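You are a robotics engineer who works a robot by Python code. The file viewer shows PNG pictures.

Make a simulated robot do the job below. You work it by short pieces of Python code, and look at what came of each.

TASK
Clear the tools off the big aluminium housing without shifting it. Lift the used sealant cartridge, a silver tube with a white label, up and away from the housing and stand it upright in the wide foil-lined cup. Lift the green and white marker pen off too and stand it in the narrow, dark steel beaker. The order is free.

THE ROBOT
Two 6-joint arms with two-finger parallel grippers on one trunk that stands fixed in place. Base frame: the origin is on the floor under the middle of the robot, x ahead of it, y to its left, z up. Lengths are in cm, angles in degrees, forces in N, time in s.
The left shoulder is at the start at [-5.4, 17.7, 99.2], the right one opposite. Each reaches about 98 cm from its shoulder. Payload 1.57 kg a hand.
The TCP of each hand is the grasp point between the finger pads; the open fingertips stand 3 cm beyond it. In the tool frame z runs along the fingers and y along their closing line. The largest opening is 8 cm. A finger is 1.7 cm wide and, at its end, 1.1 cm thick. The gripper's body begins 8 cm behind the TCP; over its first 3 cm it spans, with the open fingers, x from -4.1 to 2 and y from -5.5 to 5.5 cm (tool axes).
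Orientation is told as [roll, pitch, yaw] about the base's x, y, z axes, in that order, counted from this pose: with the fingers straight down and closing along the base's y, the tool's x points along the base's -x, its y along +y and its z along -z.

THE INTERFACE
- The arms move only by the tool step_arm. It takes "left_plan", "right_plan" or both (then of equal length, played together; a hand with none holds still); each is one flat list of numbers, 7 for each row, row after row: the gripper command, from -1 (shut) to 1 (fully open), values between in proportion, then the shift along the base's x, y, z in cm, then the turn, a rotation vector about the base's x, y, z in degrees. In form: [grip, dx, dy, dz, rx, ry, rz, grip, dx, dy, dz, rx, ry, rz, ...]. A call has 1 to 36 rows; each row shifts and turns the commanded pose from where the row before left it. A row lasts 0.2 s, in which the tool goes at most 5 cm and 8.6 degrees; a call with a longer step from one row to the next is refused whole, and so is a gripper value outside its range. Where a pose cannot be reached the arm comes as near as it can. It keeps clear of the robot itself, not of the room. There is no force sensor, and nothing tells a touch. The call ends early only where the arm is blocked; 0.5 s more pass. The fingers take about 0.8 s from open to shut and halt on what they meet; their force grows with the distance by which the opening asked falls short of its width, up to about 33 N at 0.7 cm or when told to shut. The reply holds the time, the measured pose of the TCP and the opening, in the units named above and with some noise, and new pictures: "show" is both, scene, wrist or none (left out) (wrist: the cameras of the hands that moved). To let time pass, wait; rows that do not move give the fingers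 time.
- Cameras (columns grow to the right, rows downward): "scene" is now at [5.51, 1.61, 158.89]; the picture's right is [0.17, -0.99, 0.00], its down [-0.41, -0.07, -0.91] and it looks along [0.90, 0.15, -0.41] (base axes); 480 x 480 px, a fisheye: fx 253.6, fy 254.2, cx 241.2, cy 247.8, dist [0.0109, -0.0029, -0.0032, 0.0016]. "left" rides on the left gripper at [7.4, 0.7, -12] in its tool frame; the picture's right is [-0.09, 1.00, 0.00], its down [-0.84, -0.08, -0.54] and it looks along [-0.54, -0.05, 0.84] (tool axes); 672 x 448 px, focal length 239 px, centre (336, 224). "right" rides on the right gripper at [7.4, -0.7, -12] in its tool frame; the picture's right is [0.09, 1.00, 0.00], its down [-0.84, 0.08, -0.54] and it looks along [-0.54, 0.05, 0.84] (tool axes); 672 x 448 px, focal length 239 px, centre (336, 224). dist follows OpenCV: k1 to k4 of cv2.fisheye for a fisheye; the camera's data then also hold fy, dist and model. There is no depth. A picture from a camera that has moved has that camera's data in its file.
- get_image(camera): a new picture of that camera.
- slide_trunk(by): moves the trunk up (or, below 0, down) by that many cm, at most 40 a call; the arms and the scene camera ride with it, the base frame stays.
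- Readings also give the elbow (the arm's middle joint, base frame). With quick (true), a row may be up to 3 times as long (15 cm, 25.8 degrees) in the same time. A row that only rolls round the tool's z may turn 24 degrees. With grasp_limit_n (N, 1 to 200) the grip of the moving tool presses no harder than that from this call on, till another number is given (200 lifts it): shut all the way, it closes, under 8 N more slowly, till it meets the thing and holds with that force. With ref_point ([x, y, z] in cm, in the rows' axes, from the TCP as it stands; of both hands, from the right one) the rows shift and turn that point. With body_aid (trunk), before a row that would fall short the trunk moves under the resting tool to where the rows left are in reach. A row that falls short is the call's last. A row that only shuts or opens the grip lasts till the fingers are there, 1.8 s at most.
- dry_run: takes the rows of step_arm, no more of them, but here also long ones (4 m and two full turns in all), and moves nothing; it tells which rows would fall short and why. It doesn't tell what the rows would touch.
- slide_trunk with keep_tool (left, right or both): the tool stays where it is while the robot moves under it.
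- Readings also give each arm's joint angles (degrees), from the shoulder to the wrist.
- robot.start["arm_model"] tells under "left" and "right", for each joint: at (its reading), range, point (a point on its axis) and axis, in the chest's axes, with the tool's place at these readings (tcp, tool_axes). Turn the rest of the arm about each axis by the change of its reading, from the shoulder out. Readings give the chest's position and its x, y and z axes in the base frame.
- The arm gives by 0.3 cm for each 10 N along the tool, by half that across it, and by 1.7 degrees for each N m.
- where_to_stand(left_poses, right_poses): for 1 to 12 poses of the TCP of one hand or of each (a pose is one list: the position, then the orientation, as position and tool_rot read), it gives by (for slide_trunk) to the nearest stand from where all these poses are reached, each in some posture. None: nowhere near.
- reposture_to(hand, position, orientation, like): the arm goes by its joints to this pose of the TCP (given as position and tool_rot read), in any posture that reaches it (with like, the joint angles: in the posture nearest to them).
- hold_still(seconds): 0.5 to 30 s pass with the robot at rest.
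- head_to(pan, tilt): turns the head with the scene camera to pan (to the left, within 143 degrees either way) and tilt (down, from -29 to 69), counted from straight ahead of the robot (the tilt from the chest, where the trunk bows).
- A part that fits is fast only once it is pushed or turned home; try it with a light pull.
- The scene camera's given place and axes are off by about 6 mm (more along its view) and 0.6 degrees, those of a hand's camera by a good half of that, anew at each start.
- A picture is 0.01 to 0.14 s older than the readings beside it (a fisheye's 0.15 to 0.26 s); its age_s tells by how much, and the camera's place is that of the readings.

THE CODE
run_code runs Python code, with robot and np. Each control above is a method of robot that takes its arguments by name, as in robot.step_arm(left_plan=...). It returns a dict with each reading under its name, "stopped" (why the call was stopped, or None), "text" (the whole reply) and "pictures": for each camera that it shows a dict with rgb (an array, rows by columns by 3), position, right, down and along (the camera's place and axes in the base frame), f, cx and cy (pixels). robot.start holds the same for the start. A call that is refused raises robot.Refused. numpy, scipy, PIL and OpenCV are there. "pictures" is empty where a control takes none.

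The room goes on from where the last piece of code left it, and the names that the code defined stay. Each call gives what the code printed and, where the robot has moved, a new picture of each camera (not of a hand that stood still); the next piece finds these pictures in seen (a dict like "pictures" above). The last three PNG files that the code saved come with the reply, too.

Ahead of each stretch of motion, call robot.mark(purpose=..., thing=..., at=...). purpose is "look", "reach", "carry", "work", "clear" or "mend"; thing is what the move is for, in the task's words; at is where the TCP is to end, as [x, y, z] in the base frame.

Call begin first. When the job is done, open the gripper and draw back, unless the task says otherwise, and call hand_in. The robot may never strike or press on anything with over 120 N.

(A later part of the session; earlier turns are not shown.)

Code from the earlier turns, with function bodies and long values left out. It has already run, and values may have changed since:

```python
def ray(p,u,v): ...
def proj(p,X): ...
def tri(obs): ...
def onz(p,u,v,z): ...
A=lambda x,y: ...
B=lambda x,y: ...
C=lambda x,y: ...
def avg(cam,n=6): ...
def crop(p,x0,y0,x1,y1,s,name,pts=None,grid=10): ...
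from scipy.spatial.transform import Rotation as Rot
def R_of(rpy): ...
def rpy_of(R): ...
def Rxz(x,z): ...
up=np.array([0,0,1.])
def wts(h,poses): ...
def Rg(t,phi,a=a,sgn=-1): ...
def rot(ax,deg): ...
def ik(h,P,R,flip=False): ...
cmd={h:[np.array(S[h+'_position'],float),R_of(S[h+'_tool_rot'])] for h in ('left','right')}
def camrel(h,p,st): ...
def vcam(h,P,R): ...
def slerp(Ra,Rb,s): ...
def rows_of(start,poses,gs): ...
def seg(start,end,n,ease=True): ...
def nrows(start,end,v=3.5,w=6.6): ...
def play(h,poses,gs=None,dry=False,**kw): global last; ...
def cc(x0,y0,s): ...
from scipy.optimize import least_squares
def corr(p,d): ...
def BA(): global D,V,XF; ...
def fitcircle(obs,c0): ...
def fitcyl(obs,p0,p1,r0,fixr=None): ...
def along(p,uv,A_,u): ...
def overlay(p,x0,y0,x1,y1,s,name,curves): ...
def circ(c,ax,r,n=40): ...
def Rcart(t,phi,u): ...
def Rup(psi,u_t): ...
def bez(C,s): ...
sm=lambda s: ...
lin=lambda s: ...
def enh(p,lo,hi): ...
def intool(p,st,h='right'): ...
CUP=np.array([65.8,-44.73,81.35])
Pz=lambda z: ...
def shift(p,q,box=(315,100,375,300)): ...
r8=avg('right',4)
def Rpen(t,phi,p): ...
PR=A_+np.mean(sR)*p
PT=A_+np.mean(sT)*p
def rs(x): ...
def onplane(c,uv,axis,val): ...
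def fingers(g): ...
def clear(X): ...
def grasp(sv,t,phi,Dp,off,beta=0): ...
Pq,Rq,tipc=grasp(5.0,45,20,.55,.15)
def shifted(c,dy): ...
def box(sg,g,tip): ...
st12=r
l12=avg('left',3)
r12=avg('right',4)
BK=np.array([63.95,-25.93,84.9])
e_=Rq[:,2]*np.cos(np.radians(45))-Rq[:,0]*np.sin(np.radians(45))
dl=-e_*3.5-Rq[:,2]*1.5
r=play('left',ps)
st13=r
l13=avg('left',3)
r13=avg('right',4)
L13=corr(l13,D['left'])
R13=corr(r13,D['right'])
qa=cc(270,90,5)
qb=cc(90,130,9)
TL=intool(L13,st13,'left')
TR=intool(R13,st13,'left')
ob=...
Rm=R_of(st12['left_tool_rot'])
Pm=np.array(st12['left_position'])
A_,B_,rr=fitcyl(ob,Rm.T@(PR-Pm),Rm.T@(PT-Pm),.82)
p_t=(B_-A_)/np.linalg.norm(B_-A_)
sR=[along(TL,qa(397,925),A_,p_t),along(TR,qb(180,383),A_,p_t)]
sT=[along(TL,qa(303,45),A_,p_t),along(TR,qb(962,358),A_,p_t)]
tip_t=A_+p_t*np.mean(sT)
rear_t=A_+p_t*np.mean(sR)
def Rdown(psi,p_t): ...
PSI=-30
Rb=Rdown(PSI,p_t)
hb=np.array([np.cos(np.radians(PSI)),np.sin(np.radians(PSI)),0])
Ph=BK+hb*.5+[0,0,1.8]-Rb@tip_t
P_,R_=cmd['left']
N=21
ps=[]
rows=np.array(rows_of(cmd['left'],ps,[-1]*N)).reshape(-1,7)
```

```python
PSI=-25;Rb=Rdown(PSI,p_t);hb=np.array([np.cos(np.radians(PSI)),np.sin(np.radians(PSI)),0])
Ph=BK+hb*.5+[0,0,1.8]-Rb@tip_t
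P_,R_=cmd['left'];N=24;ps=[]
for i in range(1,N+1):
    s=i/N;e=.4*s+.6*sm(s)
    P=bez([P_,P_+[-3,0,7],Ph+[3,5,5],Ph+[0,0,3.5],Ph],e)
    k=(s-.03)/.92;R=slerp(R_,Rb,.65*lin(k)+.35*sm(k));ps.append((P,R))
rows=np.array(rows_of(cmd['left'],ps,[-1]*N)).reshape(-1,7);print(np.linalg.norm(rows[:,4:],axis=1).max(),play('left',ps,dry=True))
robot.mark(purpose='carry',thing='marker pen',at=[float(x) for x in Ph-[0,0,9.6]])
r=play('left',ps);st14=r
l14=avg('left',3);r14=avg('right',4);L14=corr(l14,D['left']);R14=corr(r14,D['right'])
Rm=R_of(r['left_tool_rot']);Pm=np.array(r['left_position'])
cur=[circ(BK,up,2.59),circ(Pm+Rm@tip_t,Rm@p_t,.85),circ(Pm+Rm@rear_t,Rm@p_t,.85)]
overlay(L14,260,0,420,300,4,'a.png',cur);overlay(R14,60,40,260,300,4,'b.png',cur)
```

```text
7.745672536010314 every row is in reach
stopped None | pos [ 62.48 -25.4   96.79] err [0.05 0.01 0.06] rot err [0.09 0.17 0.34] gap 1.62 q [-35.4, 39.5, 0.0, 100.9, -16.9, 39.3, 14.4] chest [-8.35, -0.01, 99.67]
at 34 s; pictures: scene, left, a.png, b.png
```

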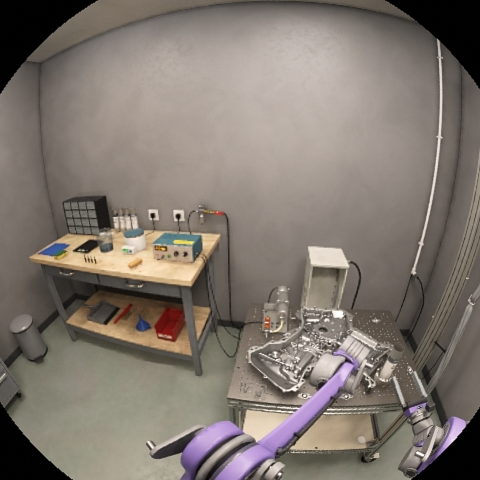

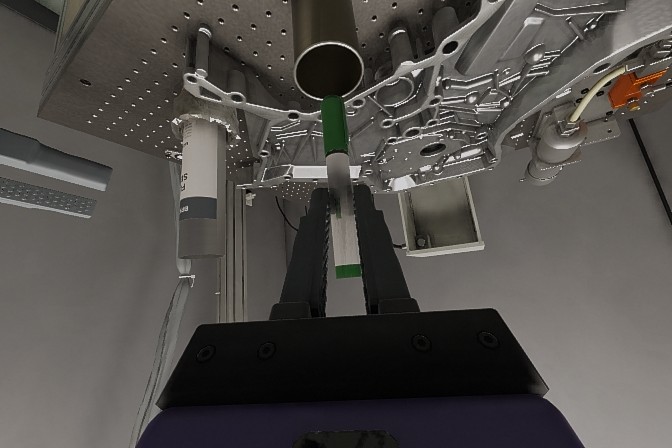

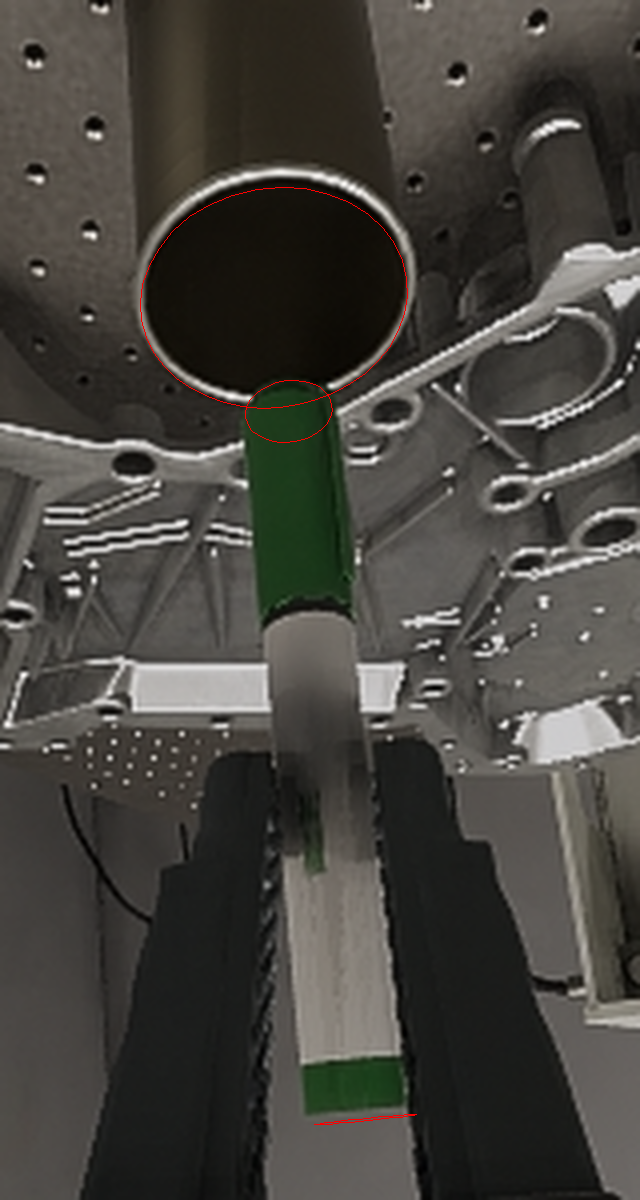

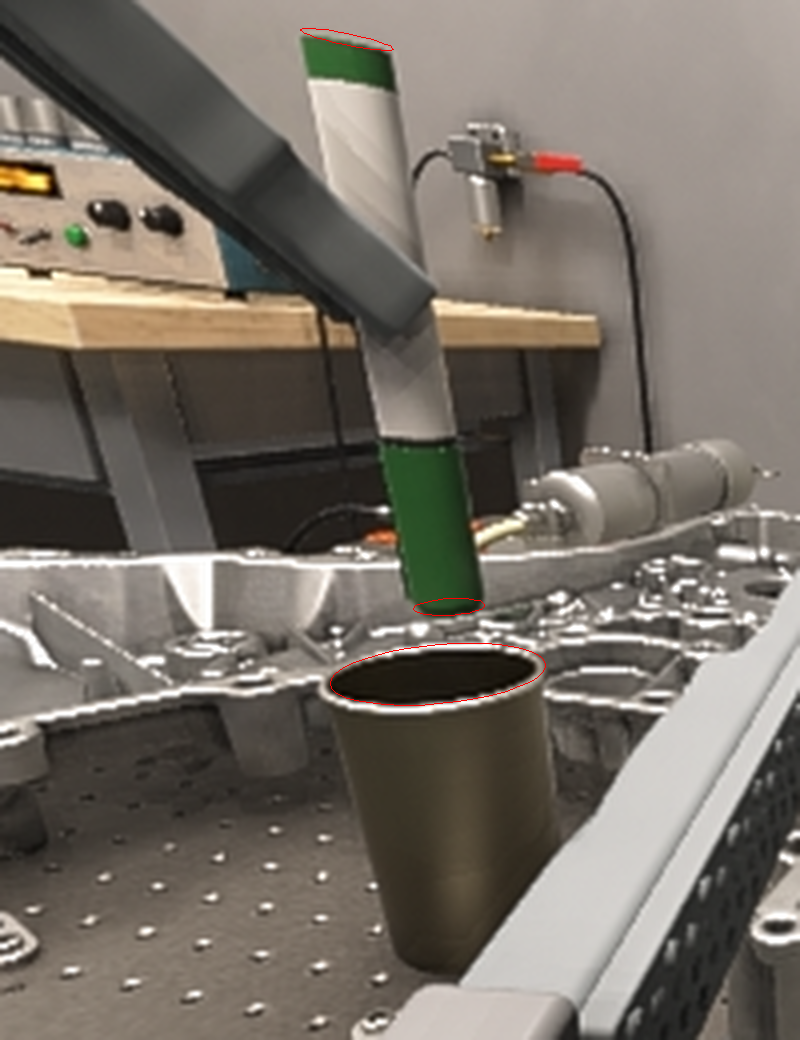

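```python
ha=cc(260,0,4);hb_=cc(60,40,4)
V['l14']=L14;V['r14']=R14
ob={'l14':[ha(*q) for q in ((140,290),(170,215),(280,173),(370,200),(412,275),(385,350),(220,400),(165,360))],'r14':[hb_(*q) for q in ((323,688),(380,657),(480,646),(541,664),(500,697),(400,711))]}
bk,_=fitcircle(ob,[64,-26,85,2.6]);print(bk,_)
print('base',[np.round(np.hypot(*(onz(R14,*hb_(*q),z)[:2]-bk[:2])),2) for z in (75.9,76.2,76.5) for q in ((400,962),(430,971),(460,973))])
def rimclear(P,R,g):
    X=P+R@np.array([0,0,2.8])+fingers(g)@R.T;rad=np.hypot(*(X[:,:2]-bk[:2]).T)
    return (np.hypot(rad-bk[3],np.maximum(0,X[:,2]-bk[2]))-.16).min()
for off in (.3,.6,.9,1.1):
    print(off,[(z,round(rimclear(np.r_[bk[:2],z]+hb*off-Rb@tip_t,Rb,1.63),2),round(rimclear(np.r_[bk[:2],z]+hb*off-Rb@tip_t,Rb,2.2),2)) for z in (77.8,77.4,77.1,76.8)])
```

```text
[ 63.93 -25.87  84.75   2.66] 0.05093325034216902
base [np.float64(2.52), np.float64(2.34), np.float64(2.32), np.float64(2.66), np.float64(2.65), np.float64(2.73), np.float64(2.87), np.float64(3.01), np.float64(3.15)]
0.3 [(77.8, np.float64(0.72), np.float64(0.52)), (77.4, np.float64(0.46), np.float64(0.25)), (77.1, np.float64(0.35), np.float64(0.1)), (76.8, np.float64(0.22), np.float64(0.01))]
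0.6 [(77.8, np.float64(0.77), np.float64(0.56)), (77.4, np.float64(0.54), np.float64(0.3)), (77.1, np.float64(0.45), np.float64(0.18)), (76.8, np.float64(0.35), np.float64(0.1))]
0.9 [(77.8, np.float64(0.79), np.float64(0.57)), (77.4, np.float64(0.58), np.float64(0.33)), (77.1, np.float64(0.5), np.float64(0.22)), (76.8, np.float64(0.45), np.float64(0.18))]
1.1 [(77.8, np.float64(0.78), np.float64(0.56)), (77.4, np.float64(0.58), np.float64(0.33)), (77.1, np.float64(0.51), np.float64(0.22)), (76.8, np.float64(0.42), np.float64(0.17))]
at 34 s; pictures: none, as the robot has not moved
```

```python
Pb=lambda z,off=.85:np.r_[bk[:2],z]+hb*off-Rb@tip_t
ps=[(Pb(85.9,.65),Rb),(Pb(84.6,.8),Rb)]+[(Pb(z),Rb) for z in (83,81.3,79.7,78.4,77.5,77.0,76.8)]
print(play('left',ps,dry=True))
robot.mark(purpose='carry',thing='marker pen',at=[float(x) for x in ps[-1][0]])
r=play('left',ps);st15=r
l15=avg('left',3);r15=avg('right',4)
print('pen shift',shift(l14,l15,(333,195,362,282)))
Rm=R_of(r['left_tool_rot']);Pm=np.array(r['left_position']);print('tip',Pm+Rm@tip_t,'rim clearance',rimclear(Pm,Rm,1.63),rimclear(Pm,Rm,2.2))
crop(enh(l15,0,170),270,130,420,300,6,'a.png');crop(r15,110,140,230,300,6,'b.png')
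```

```text
every row is in reach
stopped None | pos [ 62.7  -25.44  86.78] err [-0.03  0.05 -0.05] rot err [-0.08  0.15  0.2 ] gap 1.62 q [-34.7, 47.4, 0.0, 113.3, -16.0, 39.1, 13.4] chest [-8.34, -0.02, 99.67]
pen shift (0.995, array([0.06, 0.01], dtype=float32))
tip [ 64.65 -26.18  76.75] rim clearance 0.441681373194987 0.1725055260219129
at 36 s; pictures: scene, left, a.png, b.png
```

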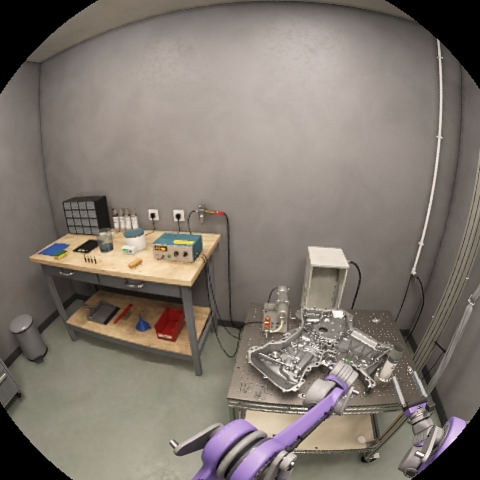

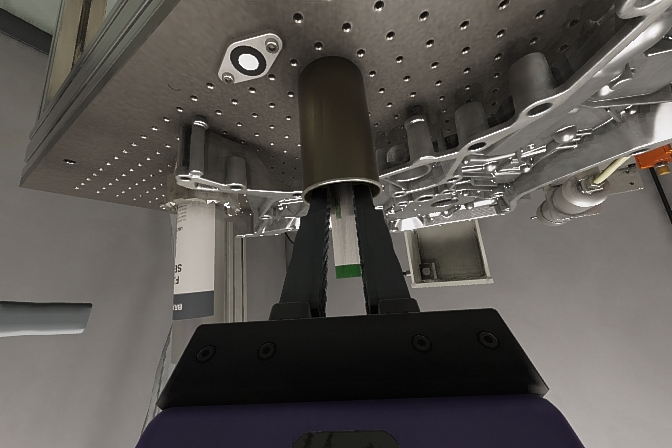

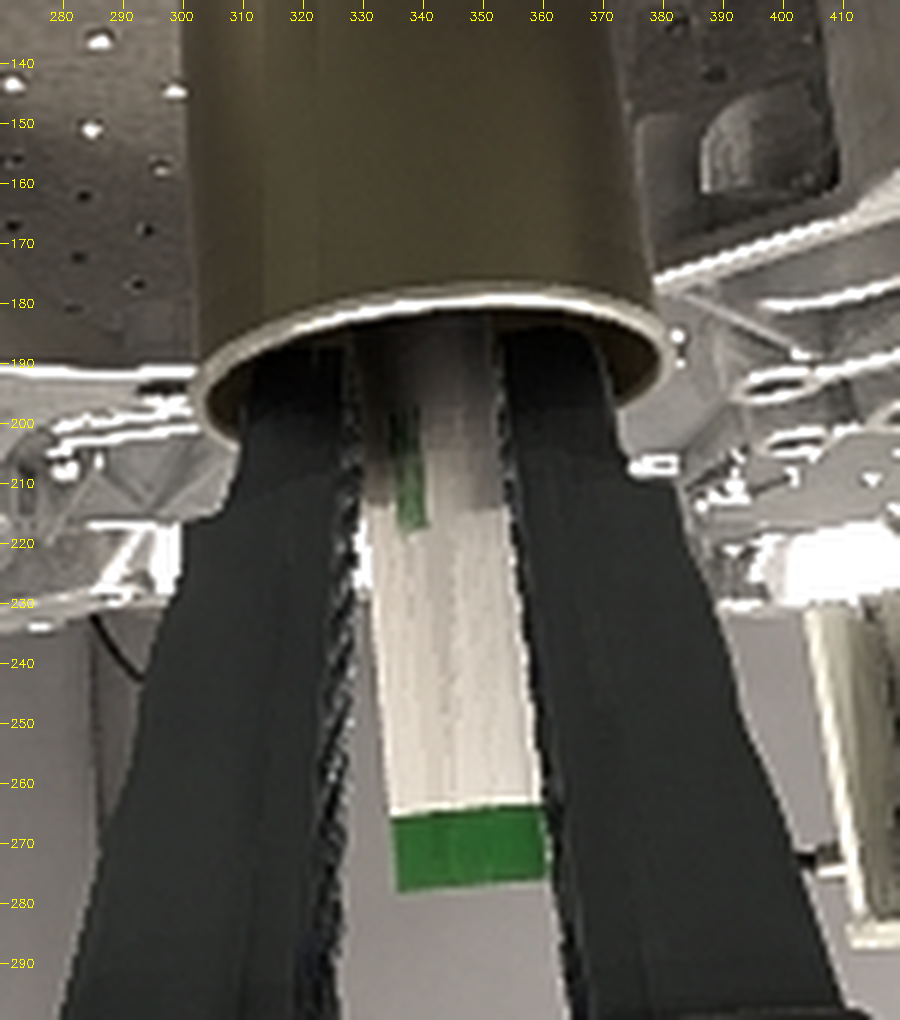

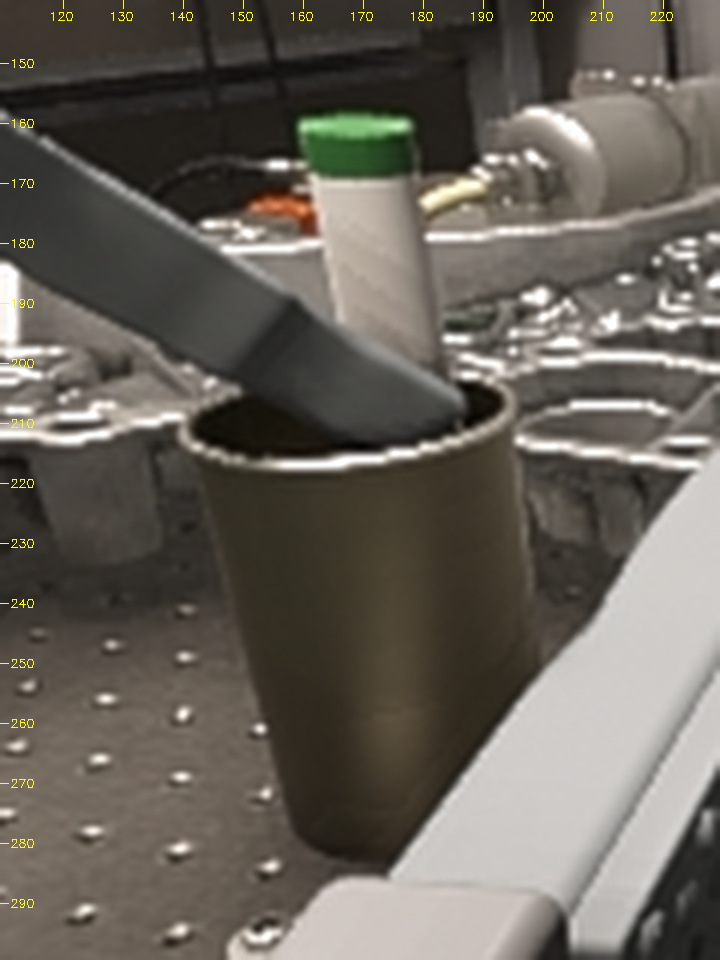

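```python
P_=cmd['left'][0]
way=[(0,0,-.4625),(0,0,-.4625),(.05,.5,-.4625),(.3,1.4,-.4625),(1.0,2.8,-.3),(2.4,4.7,.1),(4.3,6.9,.5),(6.3,9.0,.9),(8,10.7,1),(9,11.7,1)]
ps=[(P_-hb*d+[0,0,z],Rb) for d,z,g in way];gs=[g for d,z,g in way]
print(play('left',ps,gs,dry=True))
robot.mark(purpose='clear',thing='marker pen',at=[float(x) for x in ps[-1][0]])
r=play('left',ps,gs);st16=r
l16=avg('left',3);r16=avg('right',4);s16=avg('scene')
crop(r16,90,90,420,320,4,'a.png');crop(s16,240,290,420,410,6,'b.png')
R16=corr(r16,D['right']);L16=corr(l16,D['left'])
overlay(L16,130,0,600,300,2.5,'c.png',[circ(XF[k],up,.45) for k in ('h1','h2','h3','h4','h5','h7','h8','h9','g1','g2','g3')]+[circ(bk[:3],up,bk[3]),circ(CUP,up,3.36)])
print('housing shift px (right cam, vs. before the pen)',shift(r8,r16,(0,175,120,245)),'table ref',shift(r8,r16,(10,255,130,300)))
```

```text
every row is in reach
stopped None | pos [ 54.39 -21.75  98.84] err [-0.18 -0.06  0.31] rot err [0.04 0.08 0.14] gap 2.93 q [-37.4, 24.3, 0.0, 108.4, -19.4, 39.9, 17.5] chest [-8.35, -0.01, 99.66]
housing shift px (right cam, vs. before the pen) (0.702, array([ 0.55, -0.15], dtype=float32)) table ref (0.983, array([ 0.17, -0.17], dtype=float32))
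at 40 s; pictures: scene, left, a.png, b.png, c.png
```

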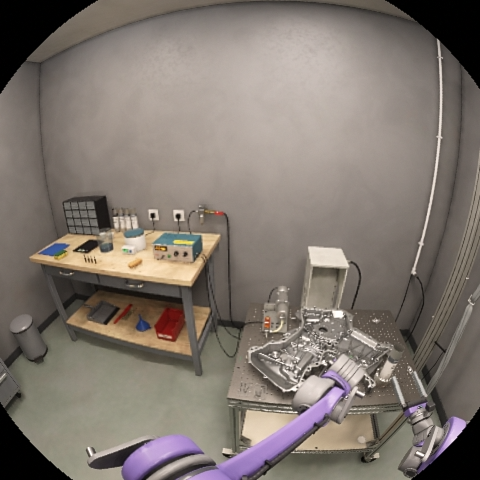

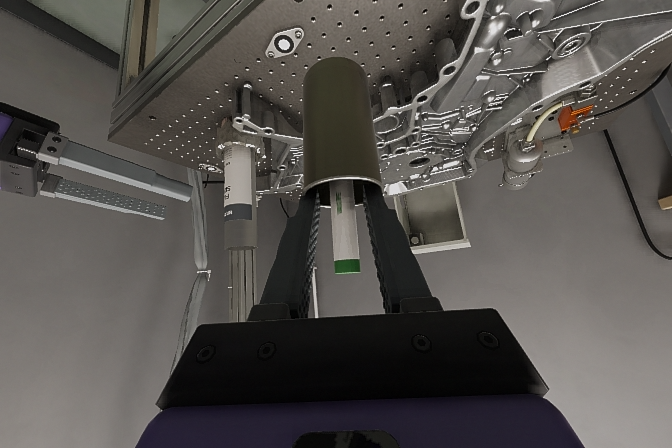

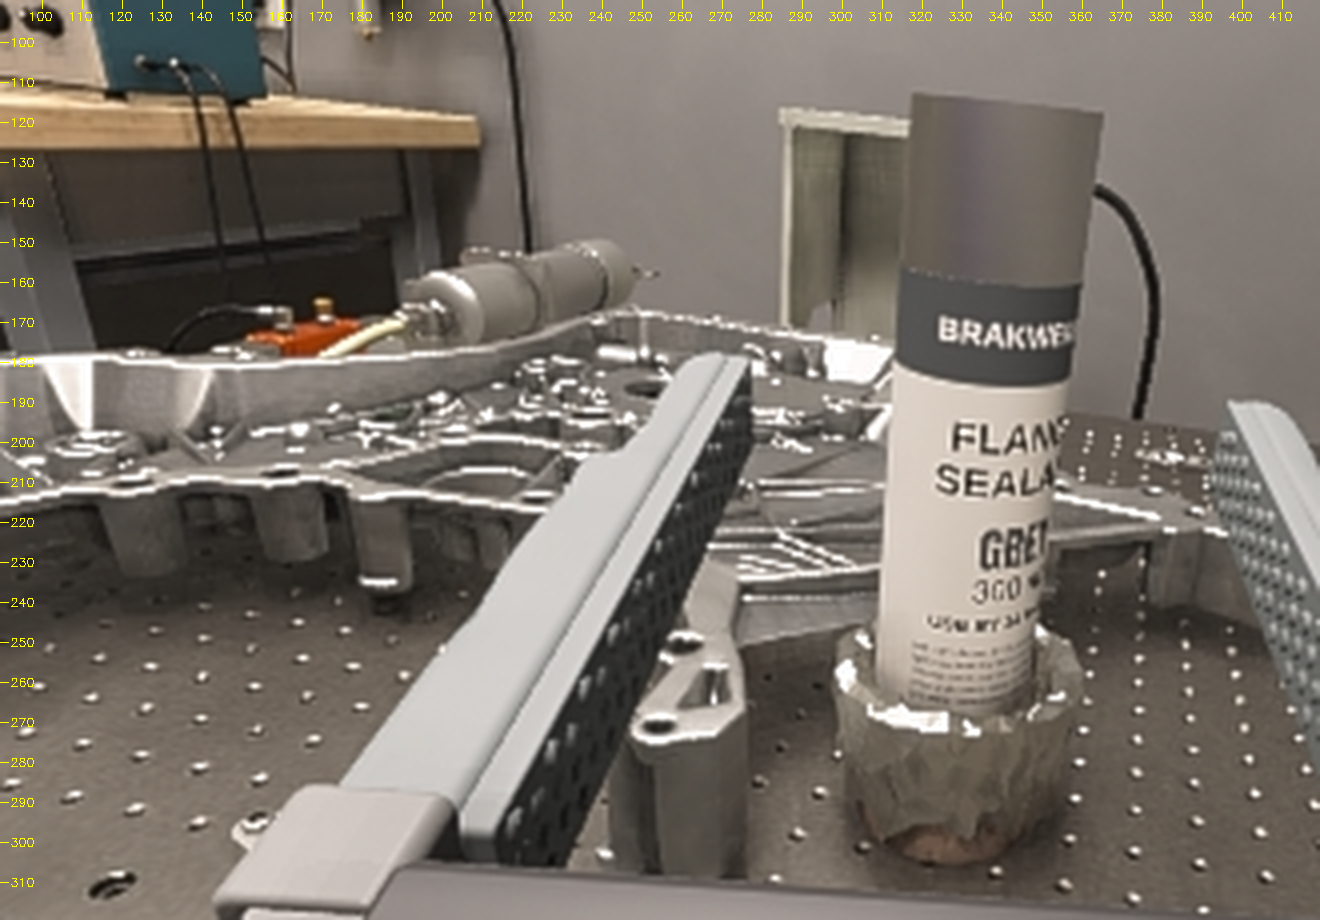

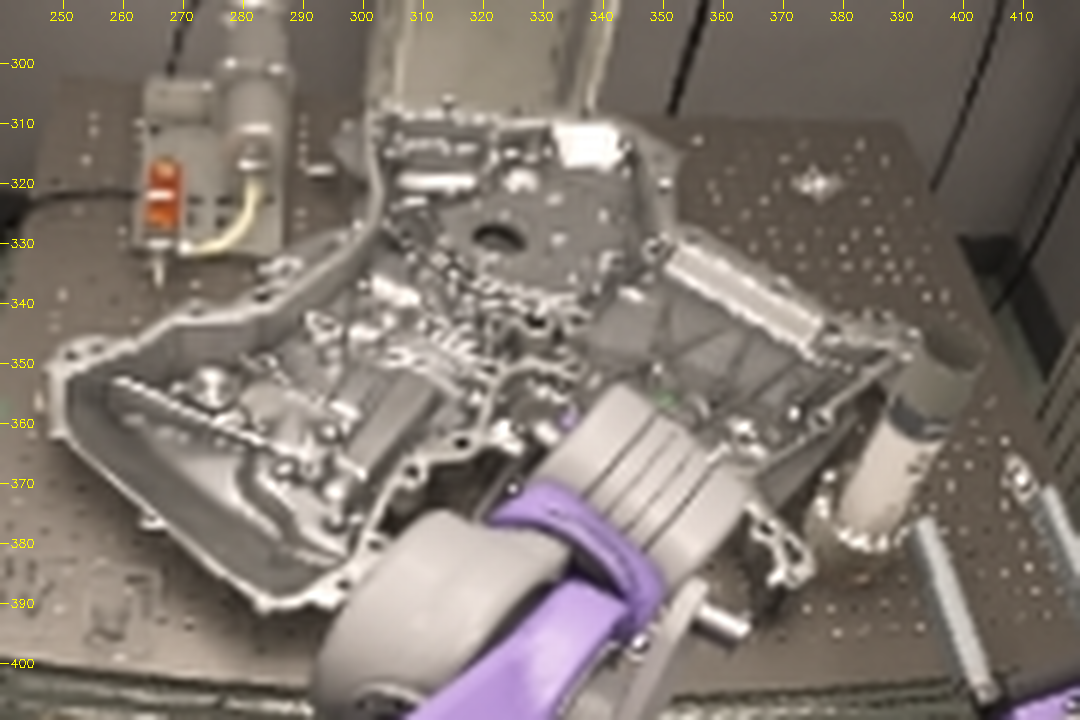

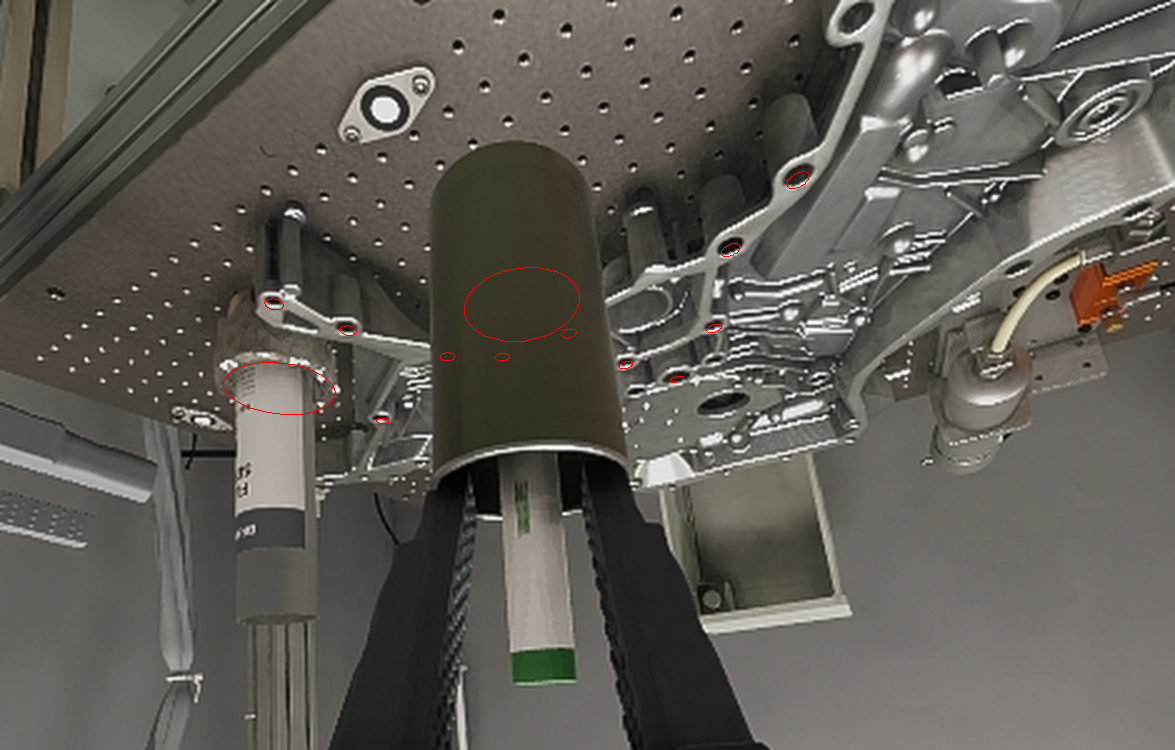

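```python
print(st16['text']);print(st15['t'],st16['t'])
l17=avg('left',3);r17=avg('right',3)
print('still?',shift(l16,l17,(305,50,380,200)))
crop(enh(l17,0,170),280,40,400,230,6,'a.png');crop(enh(l15,0,170),280,40,400,230,6,'b.png');crop(r17,0,0,260,260,4,'c.png')
```

```text
t: 38.9
left_position: [54.39, -21.75, 98.84]
left_tool_rot: [2.8, -45.2, -28.8]
left_finger_gap: 2.93
left_joint angles: [-37.4, 24.3, 0.0, 108.4, -19.4, 39.9, 17.5]
left_elbow: [10.22, 9.23, 128.59]
right_position: [54.35, -46.74, 90.77]
right_tool_rot: [179.2, 80.4, 9.0]
right_finger_gap: 7.99
right_joint angles: [39.6, 51.3, 0.0, 152.3, 112.5, 52.1, 74.1]
right_elbow: [18.0, -34.71, 117.16]
left joints allow a turn about the tool's z of: [190.0, -150.0]
trunk travel left (down, up): [-27.5, 5.3]
chest position: [-8.35, -0.01, 99.66]
chest axes: [[0.9899, 0.0, -0.1418], [0.0, 1.0, 0.0], [0.1418, 0.0, 0.9899]]
head pan, tilt: [9.5, 24.4]
36.2 38.9
still? (0.827, array([ 1.96, -3.56], dtype=float32))
at 42 s; pictures: a.png, b.png, c.png
```

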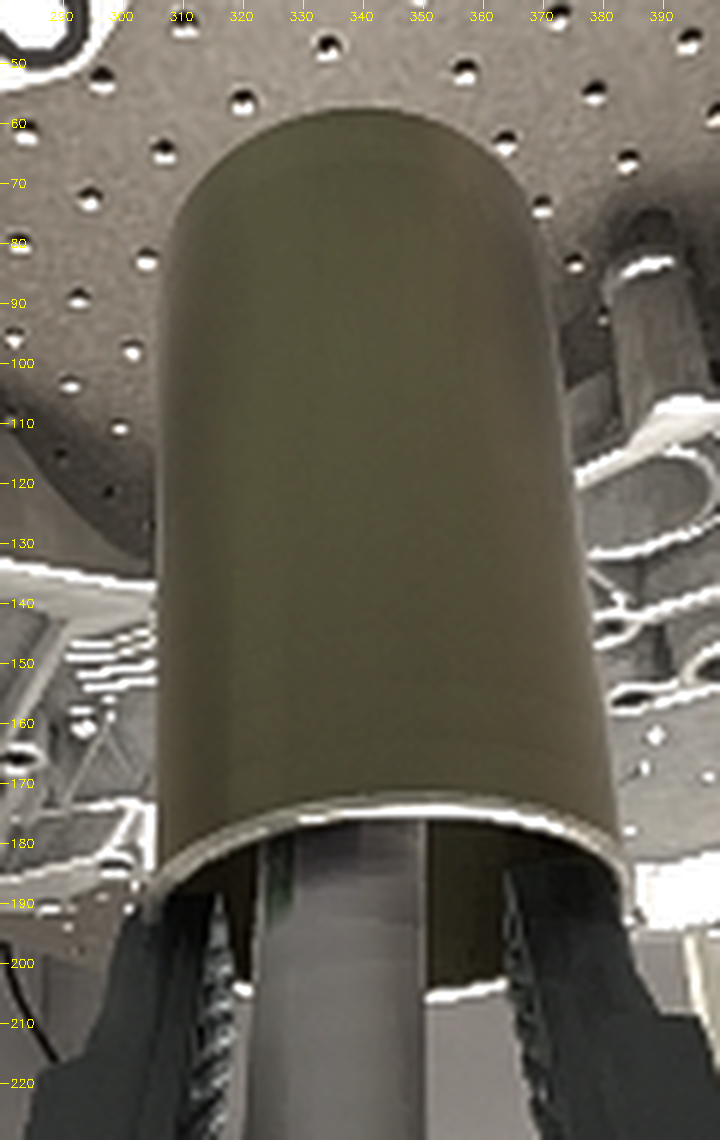

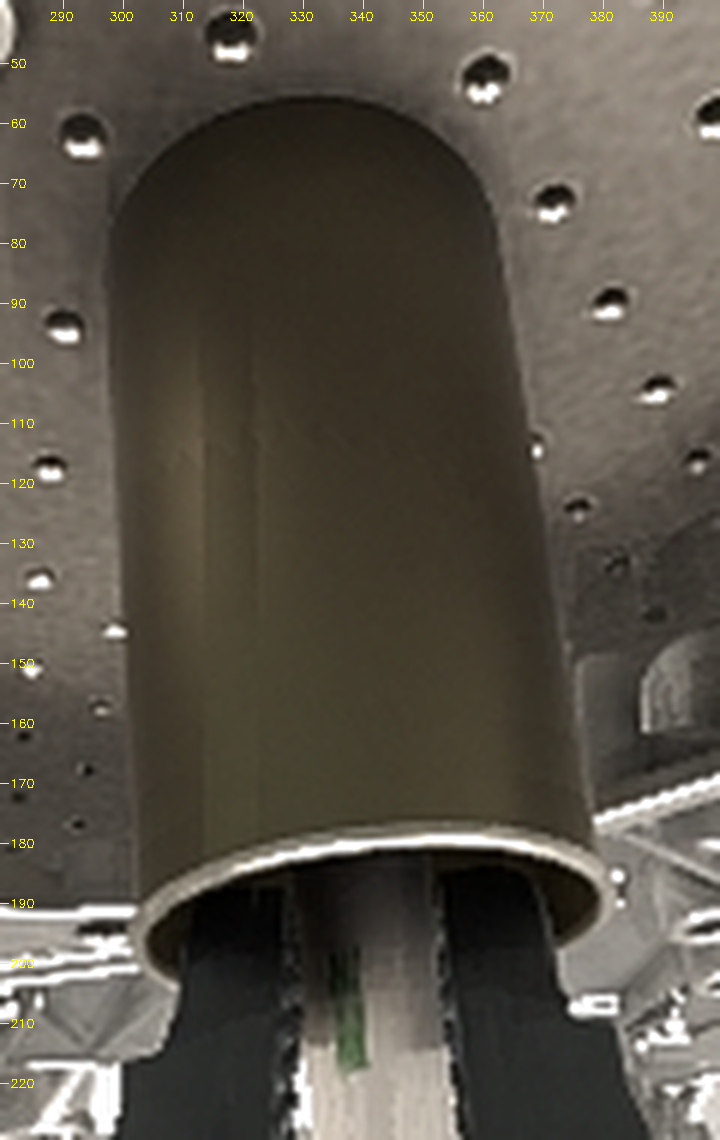

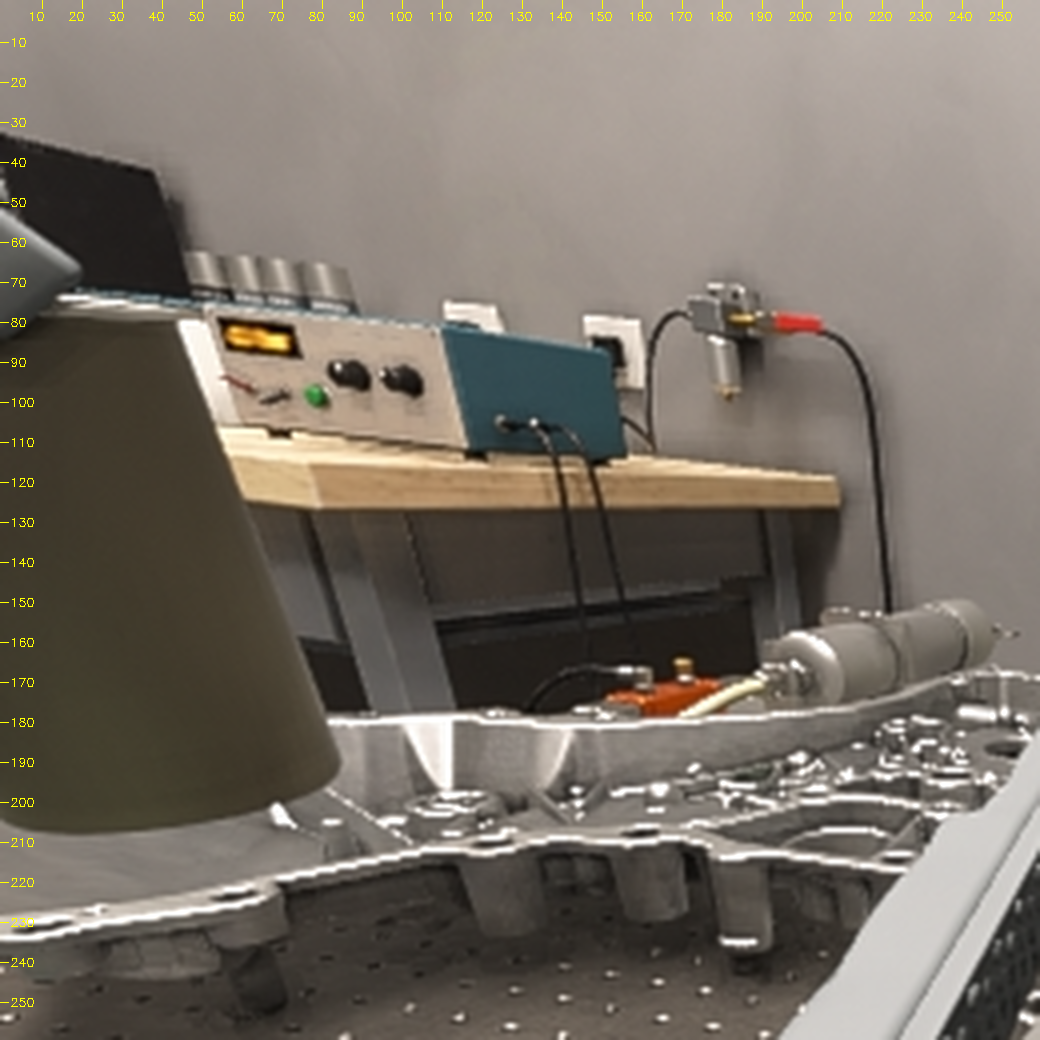

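```python
way=[(8.2,11.0),(6.5,9.4),(4.3,7.2),(2.2,4.9),(.8,3.0),(.15,1.7),(0,.95),(0,.55),(0,.4)]
ps=[(P_-hb*d+[0,0,z],Rb) for d,z in way]
robot.mark(purpose='mend',thing='steel beaker',at=[float(x) for x in ps[-1][0]])
r=play('left',ps,[1.]*len(ps));st18=r
l18=avg('left',2);r18=avg('right',2)
crop(enh(l18,0,170),280,40,400,290,4,'a.png');crop(r18,110,140,230,300,6,'b.png')
```

```text
stopped None | pos [ 62.69 -25.43  87.13] err [-0.04  0.06 -0.1 ] rot err [0.09 0.17 0.44] gap 3.17 q [-34.7, 47.0, 0.0, 112.9, -16.1, 39.2, 13.4] chest [-8.34, -0.01, 99.67]
at 45 s; pictures: scene, left, a.png, b.png
```

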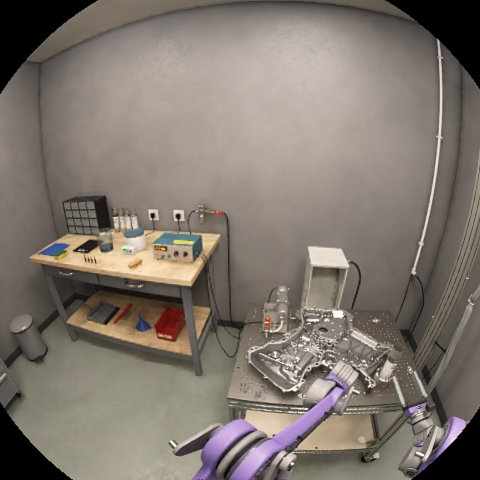

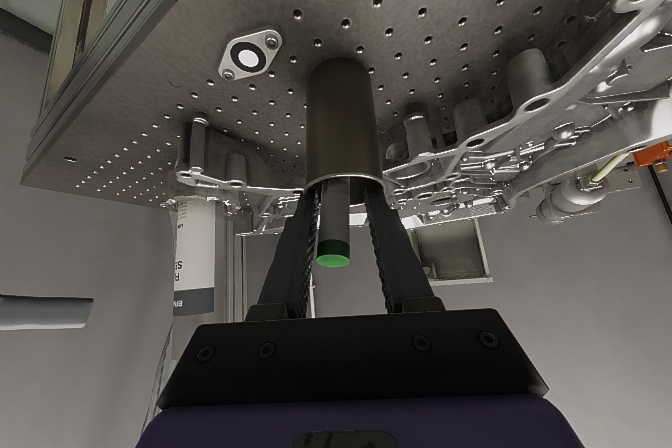

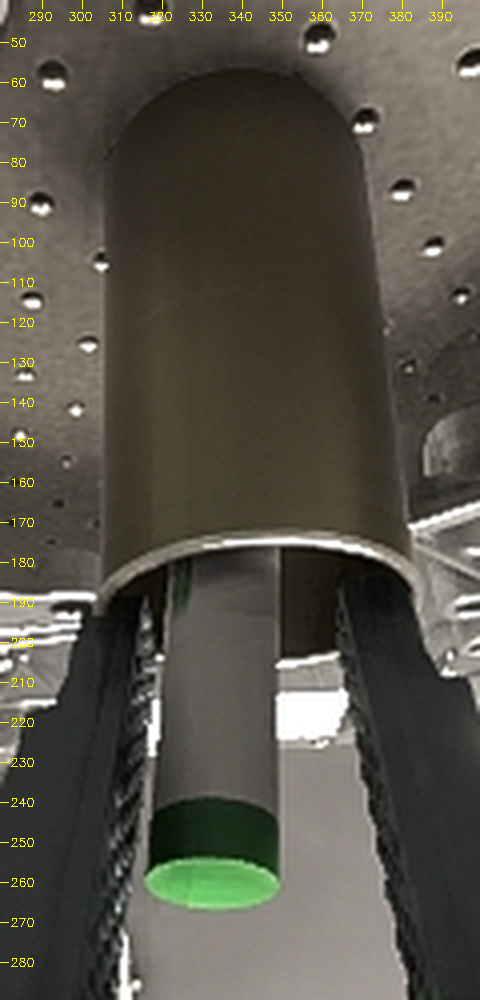

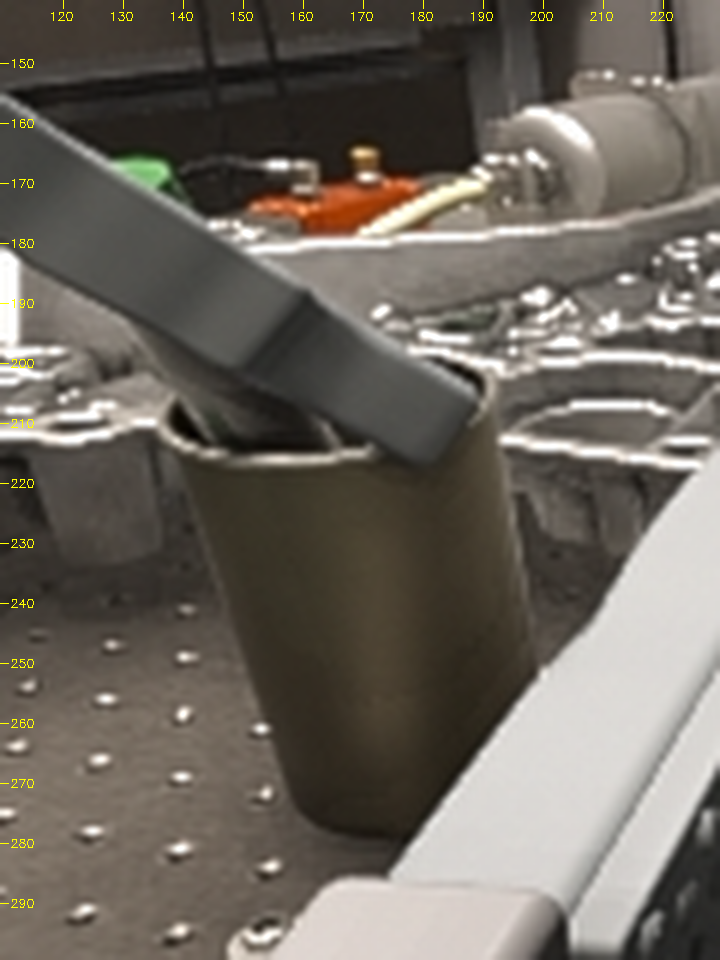

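```python
L18=corr(l18,D['left']);R18=corr(r18,D['right']);L15=corr(l15,D['left']);R15=corr(r15,D['right'])
ia=cc(280,40,4);ib=cc(110,140,6);ic=cc(280,40,6)
def fitbeaker(rimobs,baseobs,side,x0,fix=None):
    def un(x):
        ax=np.array([x[3],x[4],1.]);ax/=np.linalg.norm(ax);return x[:3],ax,((x[5],x[6],x[7]) if fix is None else fix)
    def cd(c,uv,C,ax,r):
        pts=np.array([proj(c,X) for X in circ(C,ax,r,120)]);i=np.argmin(np.linalg.norm(pts[:-1]-uv,axis=1));t=pts[(i+1)%119]-pts[(i-1)%119];t/=np.linalg.norm(t);d=np.array(uv)-pts[i];return t[0]*d[1]-t[1]*d[0]
    def res(x):
        b,ax,(H,r1_,r0_)=un(x)
        return [cd(c,uv,b+ax*H,ax,r1_) for c,pts in rimobs for uv in pts]+[cd(c,uv,b,ax,r0_) for c,pts in baseobs for uv in pts]
    o=least_squares(res,x0,diff_step=1e-4,x_scale=[1,1,1,.1,.1]+[1]*(len(x0)-5));print(o.fun.round(1));return un(o.x)
f0=fitbeaker([(L15,[ic(*q) for q in ((140,935),(200,885),(300,850),(420,838),(540,855),(605,900))]),(R15,[ib(*q) for q in ((183,432),(230,457),(310,464),(420,450),(490,425),(512,400))])],
 [(L15,[ic(*q) for q in ((125,190),(200,120),(315,95),(420,120),(480,180))]),(R15,[ib(*q) for q in ((305,842),(340,855),(380,860))])],None,[63.93,-25.87,76.2,0.001,0.001,8.6,2.66,2.6])
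print('before',f0)
f1=fitbeaker([(L18,[ia(*q) for q in ((102,595),(150,562),(215,546),(290,540),(370,555),(415,592),(310,662))]),(R18,[ib(*q) for q in ((163,430),(200,453),(270,461),(350,453),(492,385),(440,358))])],
 [(L18,[ia(*q) for q in ((118,135),(170,85),(245,67),(310,85),(355,130))]),(R18,[ib(*q) for q in ((308,818),(350,833),(400,837))])],None,[64.1,-25.5,76.4,-.03,0.001],fix=f0[2])
print('now',f1,'lowest',f1[0][2]-2.6*np.hypot(*f1[1][:2]),'tilt',np.degrees(np.arccos(f1[1][2])))
```

```text
[-0.1  0.1  0.7  0.4 -0.5  0.  -0.  -0.7 -0.3 -0.2 -0.1  0.3  0.1  0.7  0.3  0.3 -0.3 -0.4 -1.1 -0.9]
before (array([ 63.87, -25.97,  76.  ]), array([-0.01,  0.01,  1.  ]), (np.float64(8.82184939185161), np.float64(2.611157641682229), np.float64(2.5035340966960242)))
[ 0.  -0.3 -0.7 -0.2 -0.2  0.3  0.   0.5  0.6  0.5  0.3  0.  -1.8 -0.4 -0.2  0.  -0.2 -0.2  0.1 -0.1  0.4]
now (array([ 64.47, -25.46,  76.39]), array([-0.09, -0.02,  1.  ]), (np.float64(8.82184939185161), np.float64(2.611157641682229), np.float64(2.5035340966960242))) lowest 76.14953803044587 tilt 5.223973975667318
at 45 s; pictures: none, as the robot has not moved
```

```python
b_,ax_,_=f1
v_=np.cross(ax_,up);Rfix=Rot.from_rotvec(v_/np.linalg.norm(v_)*np.radians(4.6)).as_matrix()
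bt=np.array([64.1,-25.75,76.08])
Pc,Rc_=cmd['left']
Pn=bt+Rfix@(Pc-b_);Rn=Rfix@Rc_
print(Pn-Pc)
ps=seg(cmd['left'],(Pn,Rn),3)
robot.mark(purpose='mend',thing='steel beaker',at=[float(x) for x in Pn])
r=play('left',ps,[1.]*3)
r=play('left',[(Pn,Rn)],[-.4]);st19=r
l19=avg('left',3);r19=avg('right',3)
crop(enh(l19,0,170),280,40,400,290,4,'a.png');crop(r19,110,140,230,300,6,'b.png')
```

```text
[ 0.49 -0.11 -0.2 ]
stopped None | pos [ 63.13 -25.56  86.88] err [-0.09  0.04 -0.15] rot err [-0.17  0.13  0.29] gap 3.18 q [-33.7, 48.5, 0.0, 109.8, -10.7, 41.9, 10.8] chest [-8.35, -0.01, 99.66]
stopped None | pos [ 63.11 -25.55  86.91] err [-0.11  0.05 -0.12] rot err [-0.17  0.13  0.29] gap 2.38 q [-33.8, 48.4, 0.0, 109.8, -10.8, 41.8, 10.9] chest [-8.35, -0.01, 99.67]
at 48 s; pictures: scene, left, a.png, b.png
```

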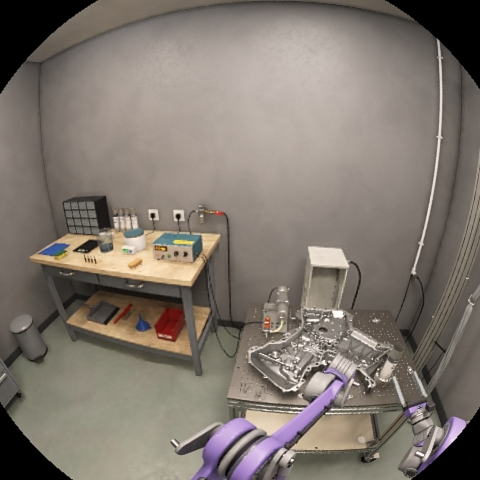

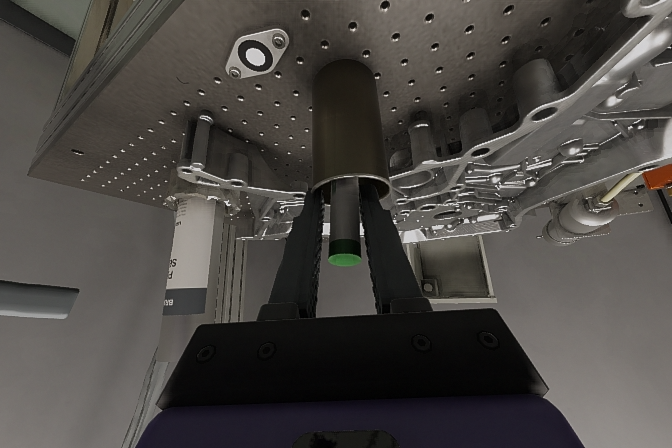

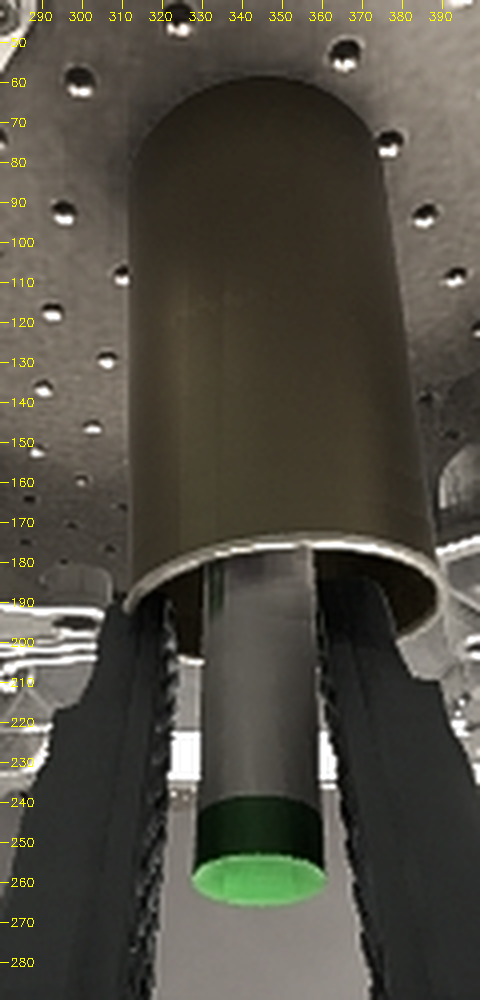

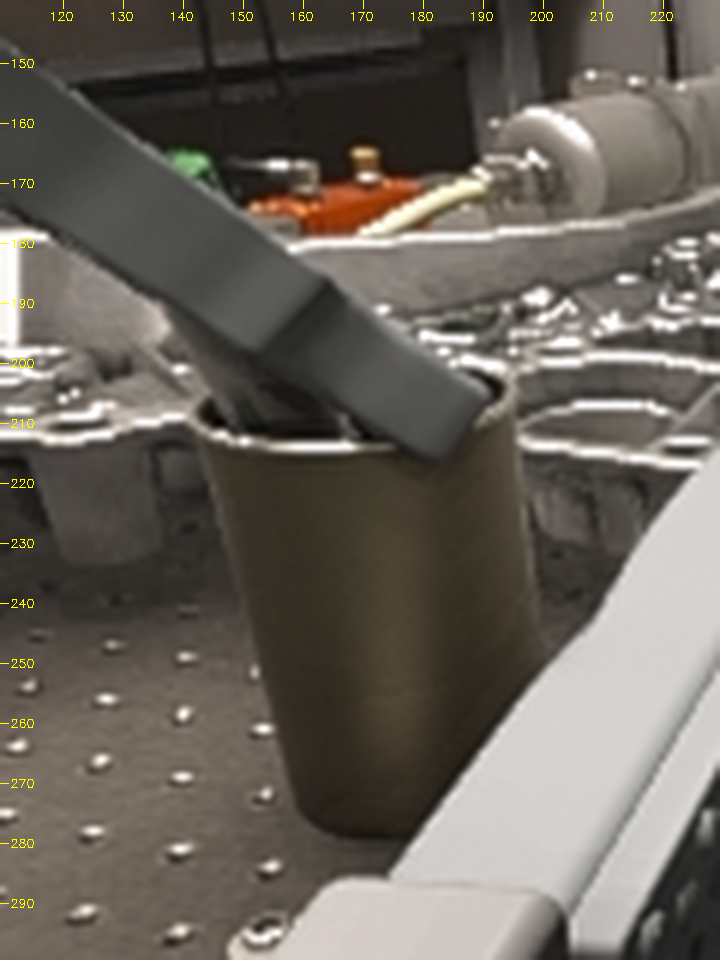

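```python
l19=avg('left',6);r19=avg('right',6);L19=corr(l19,D['left']);R19=corr(r19,D['right'])
crop(enh(l19,0,110),290,160,400,230,11,'a.png');crop(enh(r19,20,170),135,180,205,230,16,'b.png');crop(enh(r19,20,170),140,250,210,295,14,'c.png')
f2=fitbeaker([(L19,[ia(*q) for q in ((128,608),(170,573),(240,550),(310,545),(390,557),(441,597),(420,628),(190,661))]),(R19,[ib(*q) for q in ((192,420),(230,440),(300,447),(370,445),(513,390),(480,420),(480,367))])],
 [(L19,[ia(*q) for q in ((140,145),(195,92),(270,76),(335,95),(372,135))]),(R19,[ib(*q) for q in ((308,818),(350,835),(400,838))])],None,[64.1,-25.5,76.4,-.03,0.001],fix=f0[2])
print('now',f2,'lowest',f2[0][2]-2.6*np.hypot(*f2[1][:2]),'tilt',np.degrees(np.arccos(f2[1][2])))
Rm=R_of(st19['left_tool_rot']);Pm=np.array(st19['left_position']);top=f2[0]+f2[1]*8.82
for sg in (-1,1):
    for x,y,z in ((.85,0,2.8),(.85,.4,2.8),(.85,1,2.5),(-.85,0,2.8),(-.85,1,2.5),(.85,0,2),(.85,1,2)):
        X=Pm+Rm@np.array([x,sg*(2.38/2+y),z])-top;hh=X@f2[1];print(sg,(x,y,z),'height over rim %.2f radius %.2f'%(hh,np.linalg.norm(X-hh*f2[1])),'fwd %.2f'%(X@hb))
```

```text
[ 0.1 -0.5 -0.1 -0.3 -0.5  0.7  0.2 -0.2  0.8  0.5  0.4  0.7 -0.1  0.8 -0.9 -0.3  0.2  0.1 -0.1 -0.6 -0.  -0.2  0. ]
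now (array([ 64.53, -25.47,  76.06]), array([-0.01,  0.  ,  1.  ]), (np.float64(8.82184939185161), np.float64(2.611157641682229), np.float64(2.5035340966960242))) lowest 76.04251572333604 tilt 0.37729303383973134
-1 (0.85, 0, 2.8) height over rim -0.60 radius 1.96 fwd -0.01
-1 (0.85, 0.4, 2.8) height over rim -0.60 radius 2.36 fwd -0.02
-1 (0.85, 1, 2.5) height over rim -0.36 radius 2.96 fwd -0.24
-1 (-0.85, 0, 2.8) height over rim 0.52 radius 2.35 fwd 1.26
-1 (-0.85, 1, 2.5) height over rim 0.76 radius 3.14 fwd 1.03
-1 (0.85, 0, 2) height over rim -0.00 radius 2.01 fwd -0.54
-1 (0.85, 1, 2) height over rim 0.01 radius 2.99 fwd -0.57
1 (0.85, 0, 2.8) height over rim -0.65 radius 0.42 fwd 0.06
1 (0.85, 0.4, 2.8) height over rim -0.66 radius 0.82 fwd 0.07
1 (0.85, 1, 2.5) height over rim -0.44 radius 1.43 fwd -0.11
1 (-0.85, 0, 2.8) height over rim 0.47 radius 1.39 fwd 1.33
1 (-0.85, 1, 2.5) height over rim 0.68 radius 1.83 fwd 1.16
1 (0.85, 0, 2) height over rim -0.05 radius 0.65 fwd -0.47
1 (0.85, 1, 2) height over rim -0.07 radius 1.51 fwd -0.44
at 48 s; pictures: a.png, b.png, c.png
```

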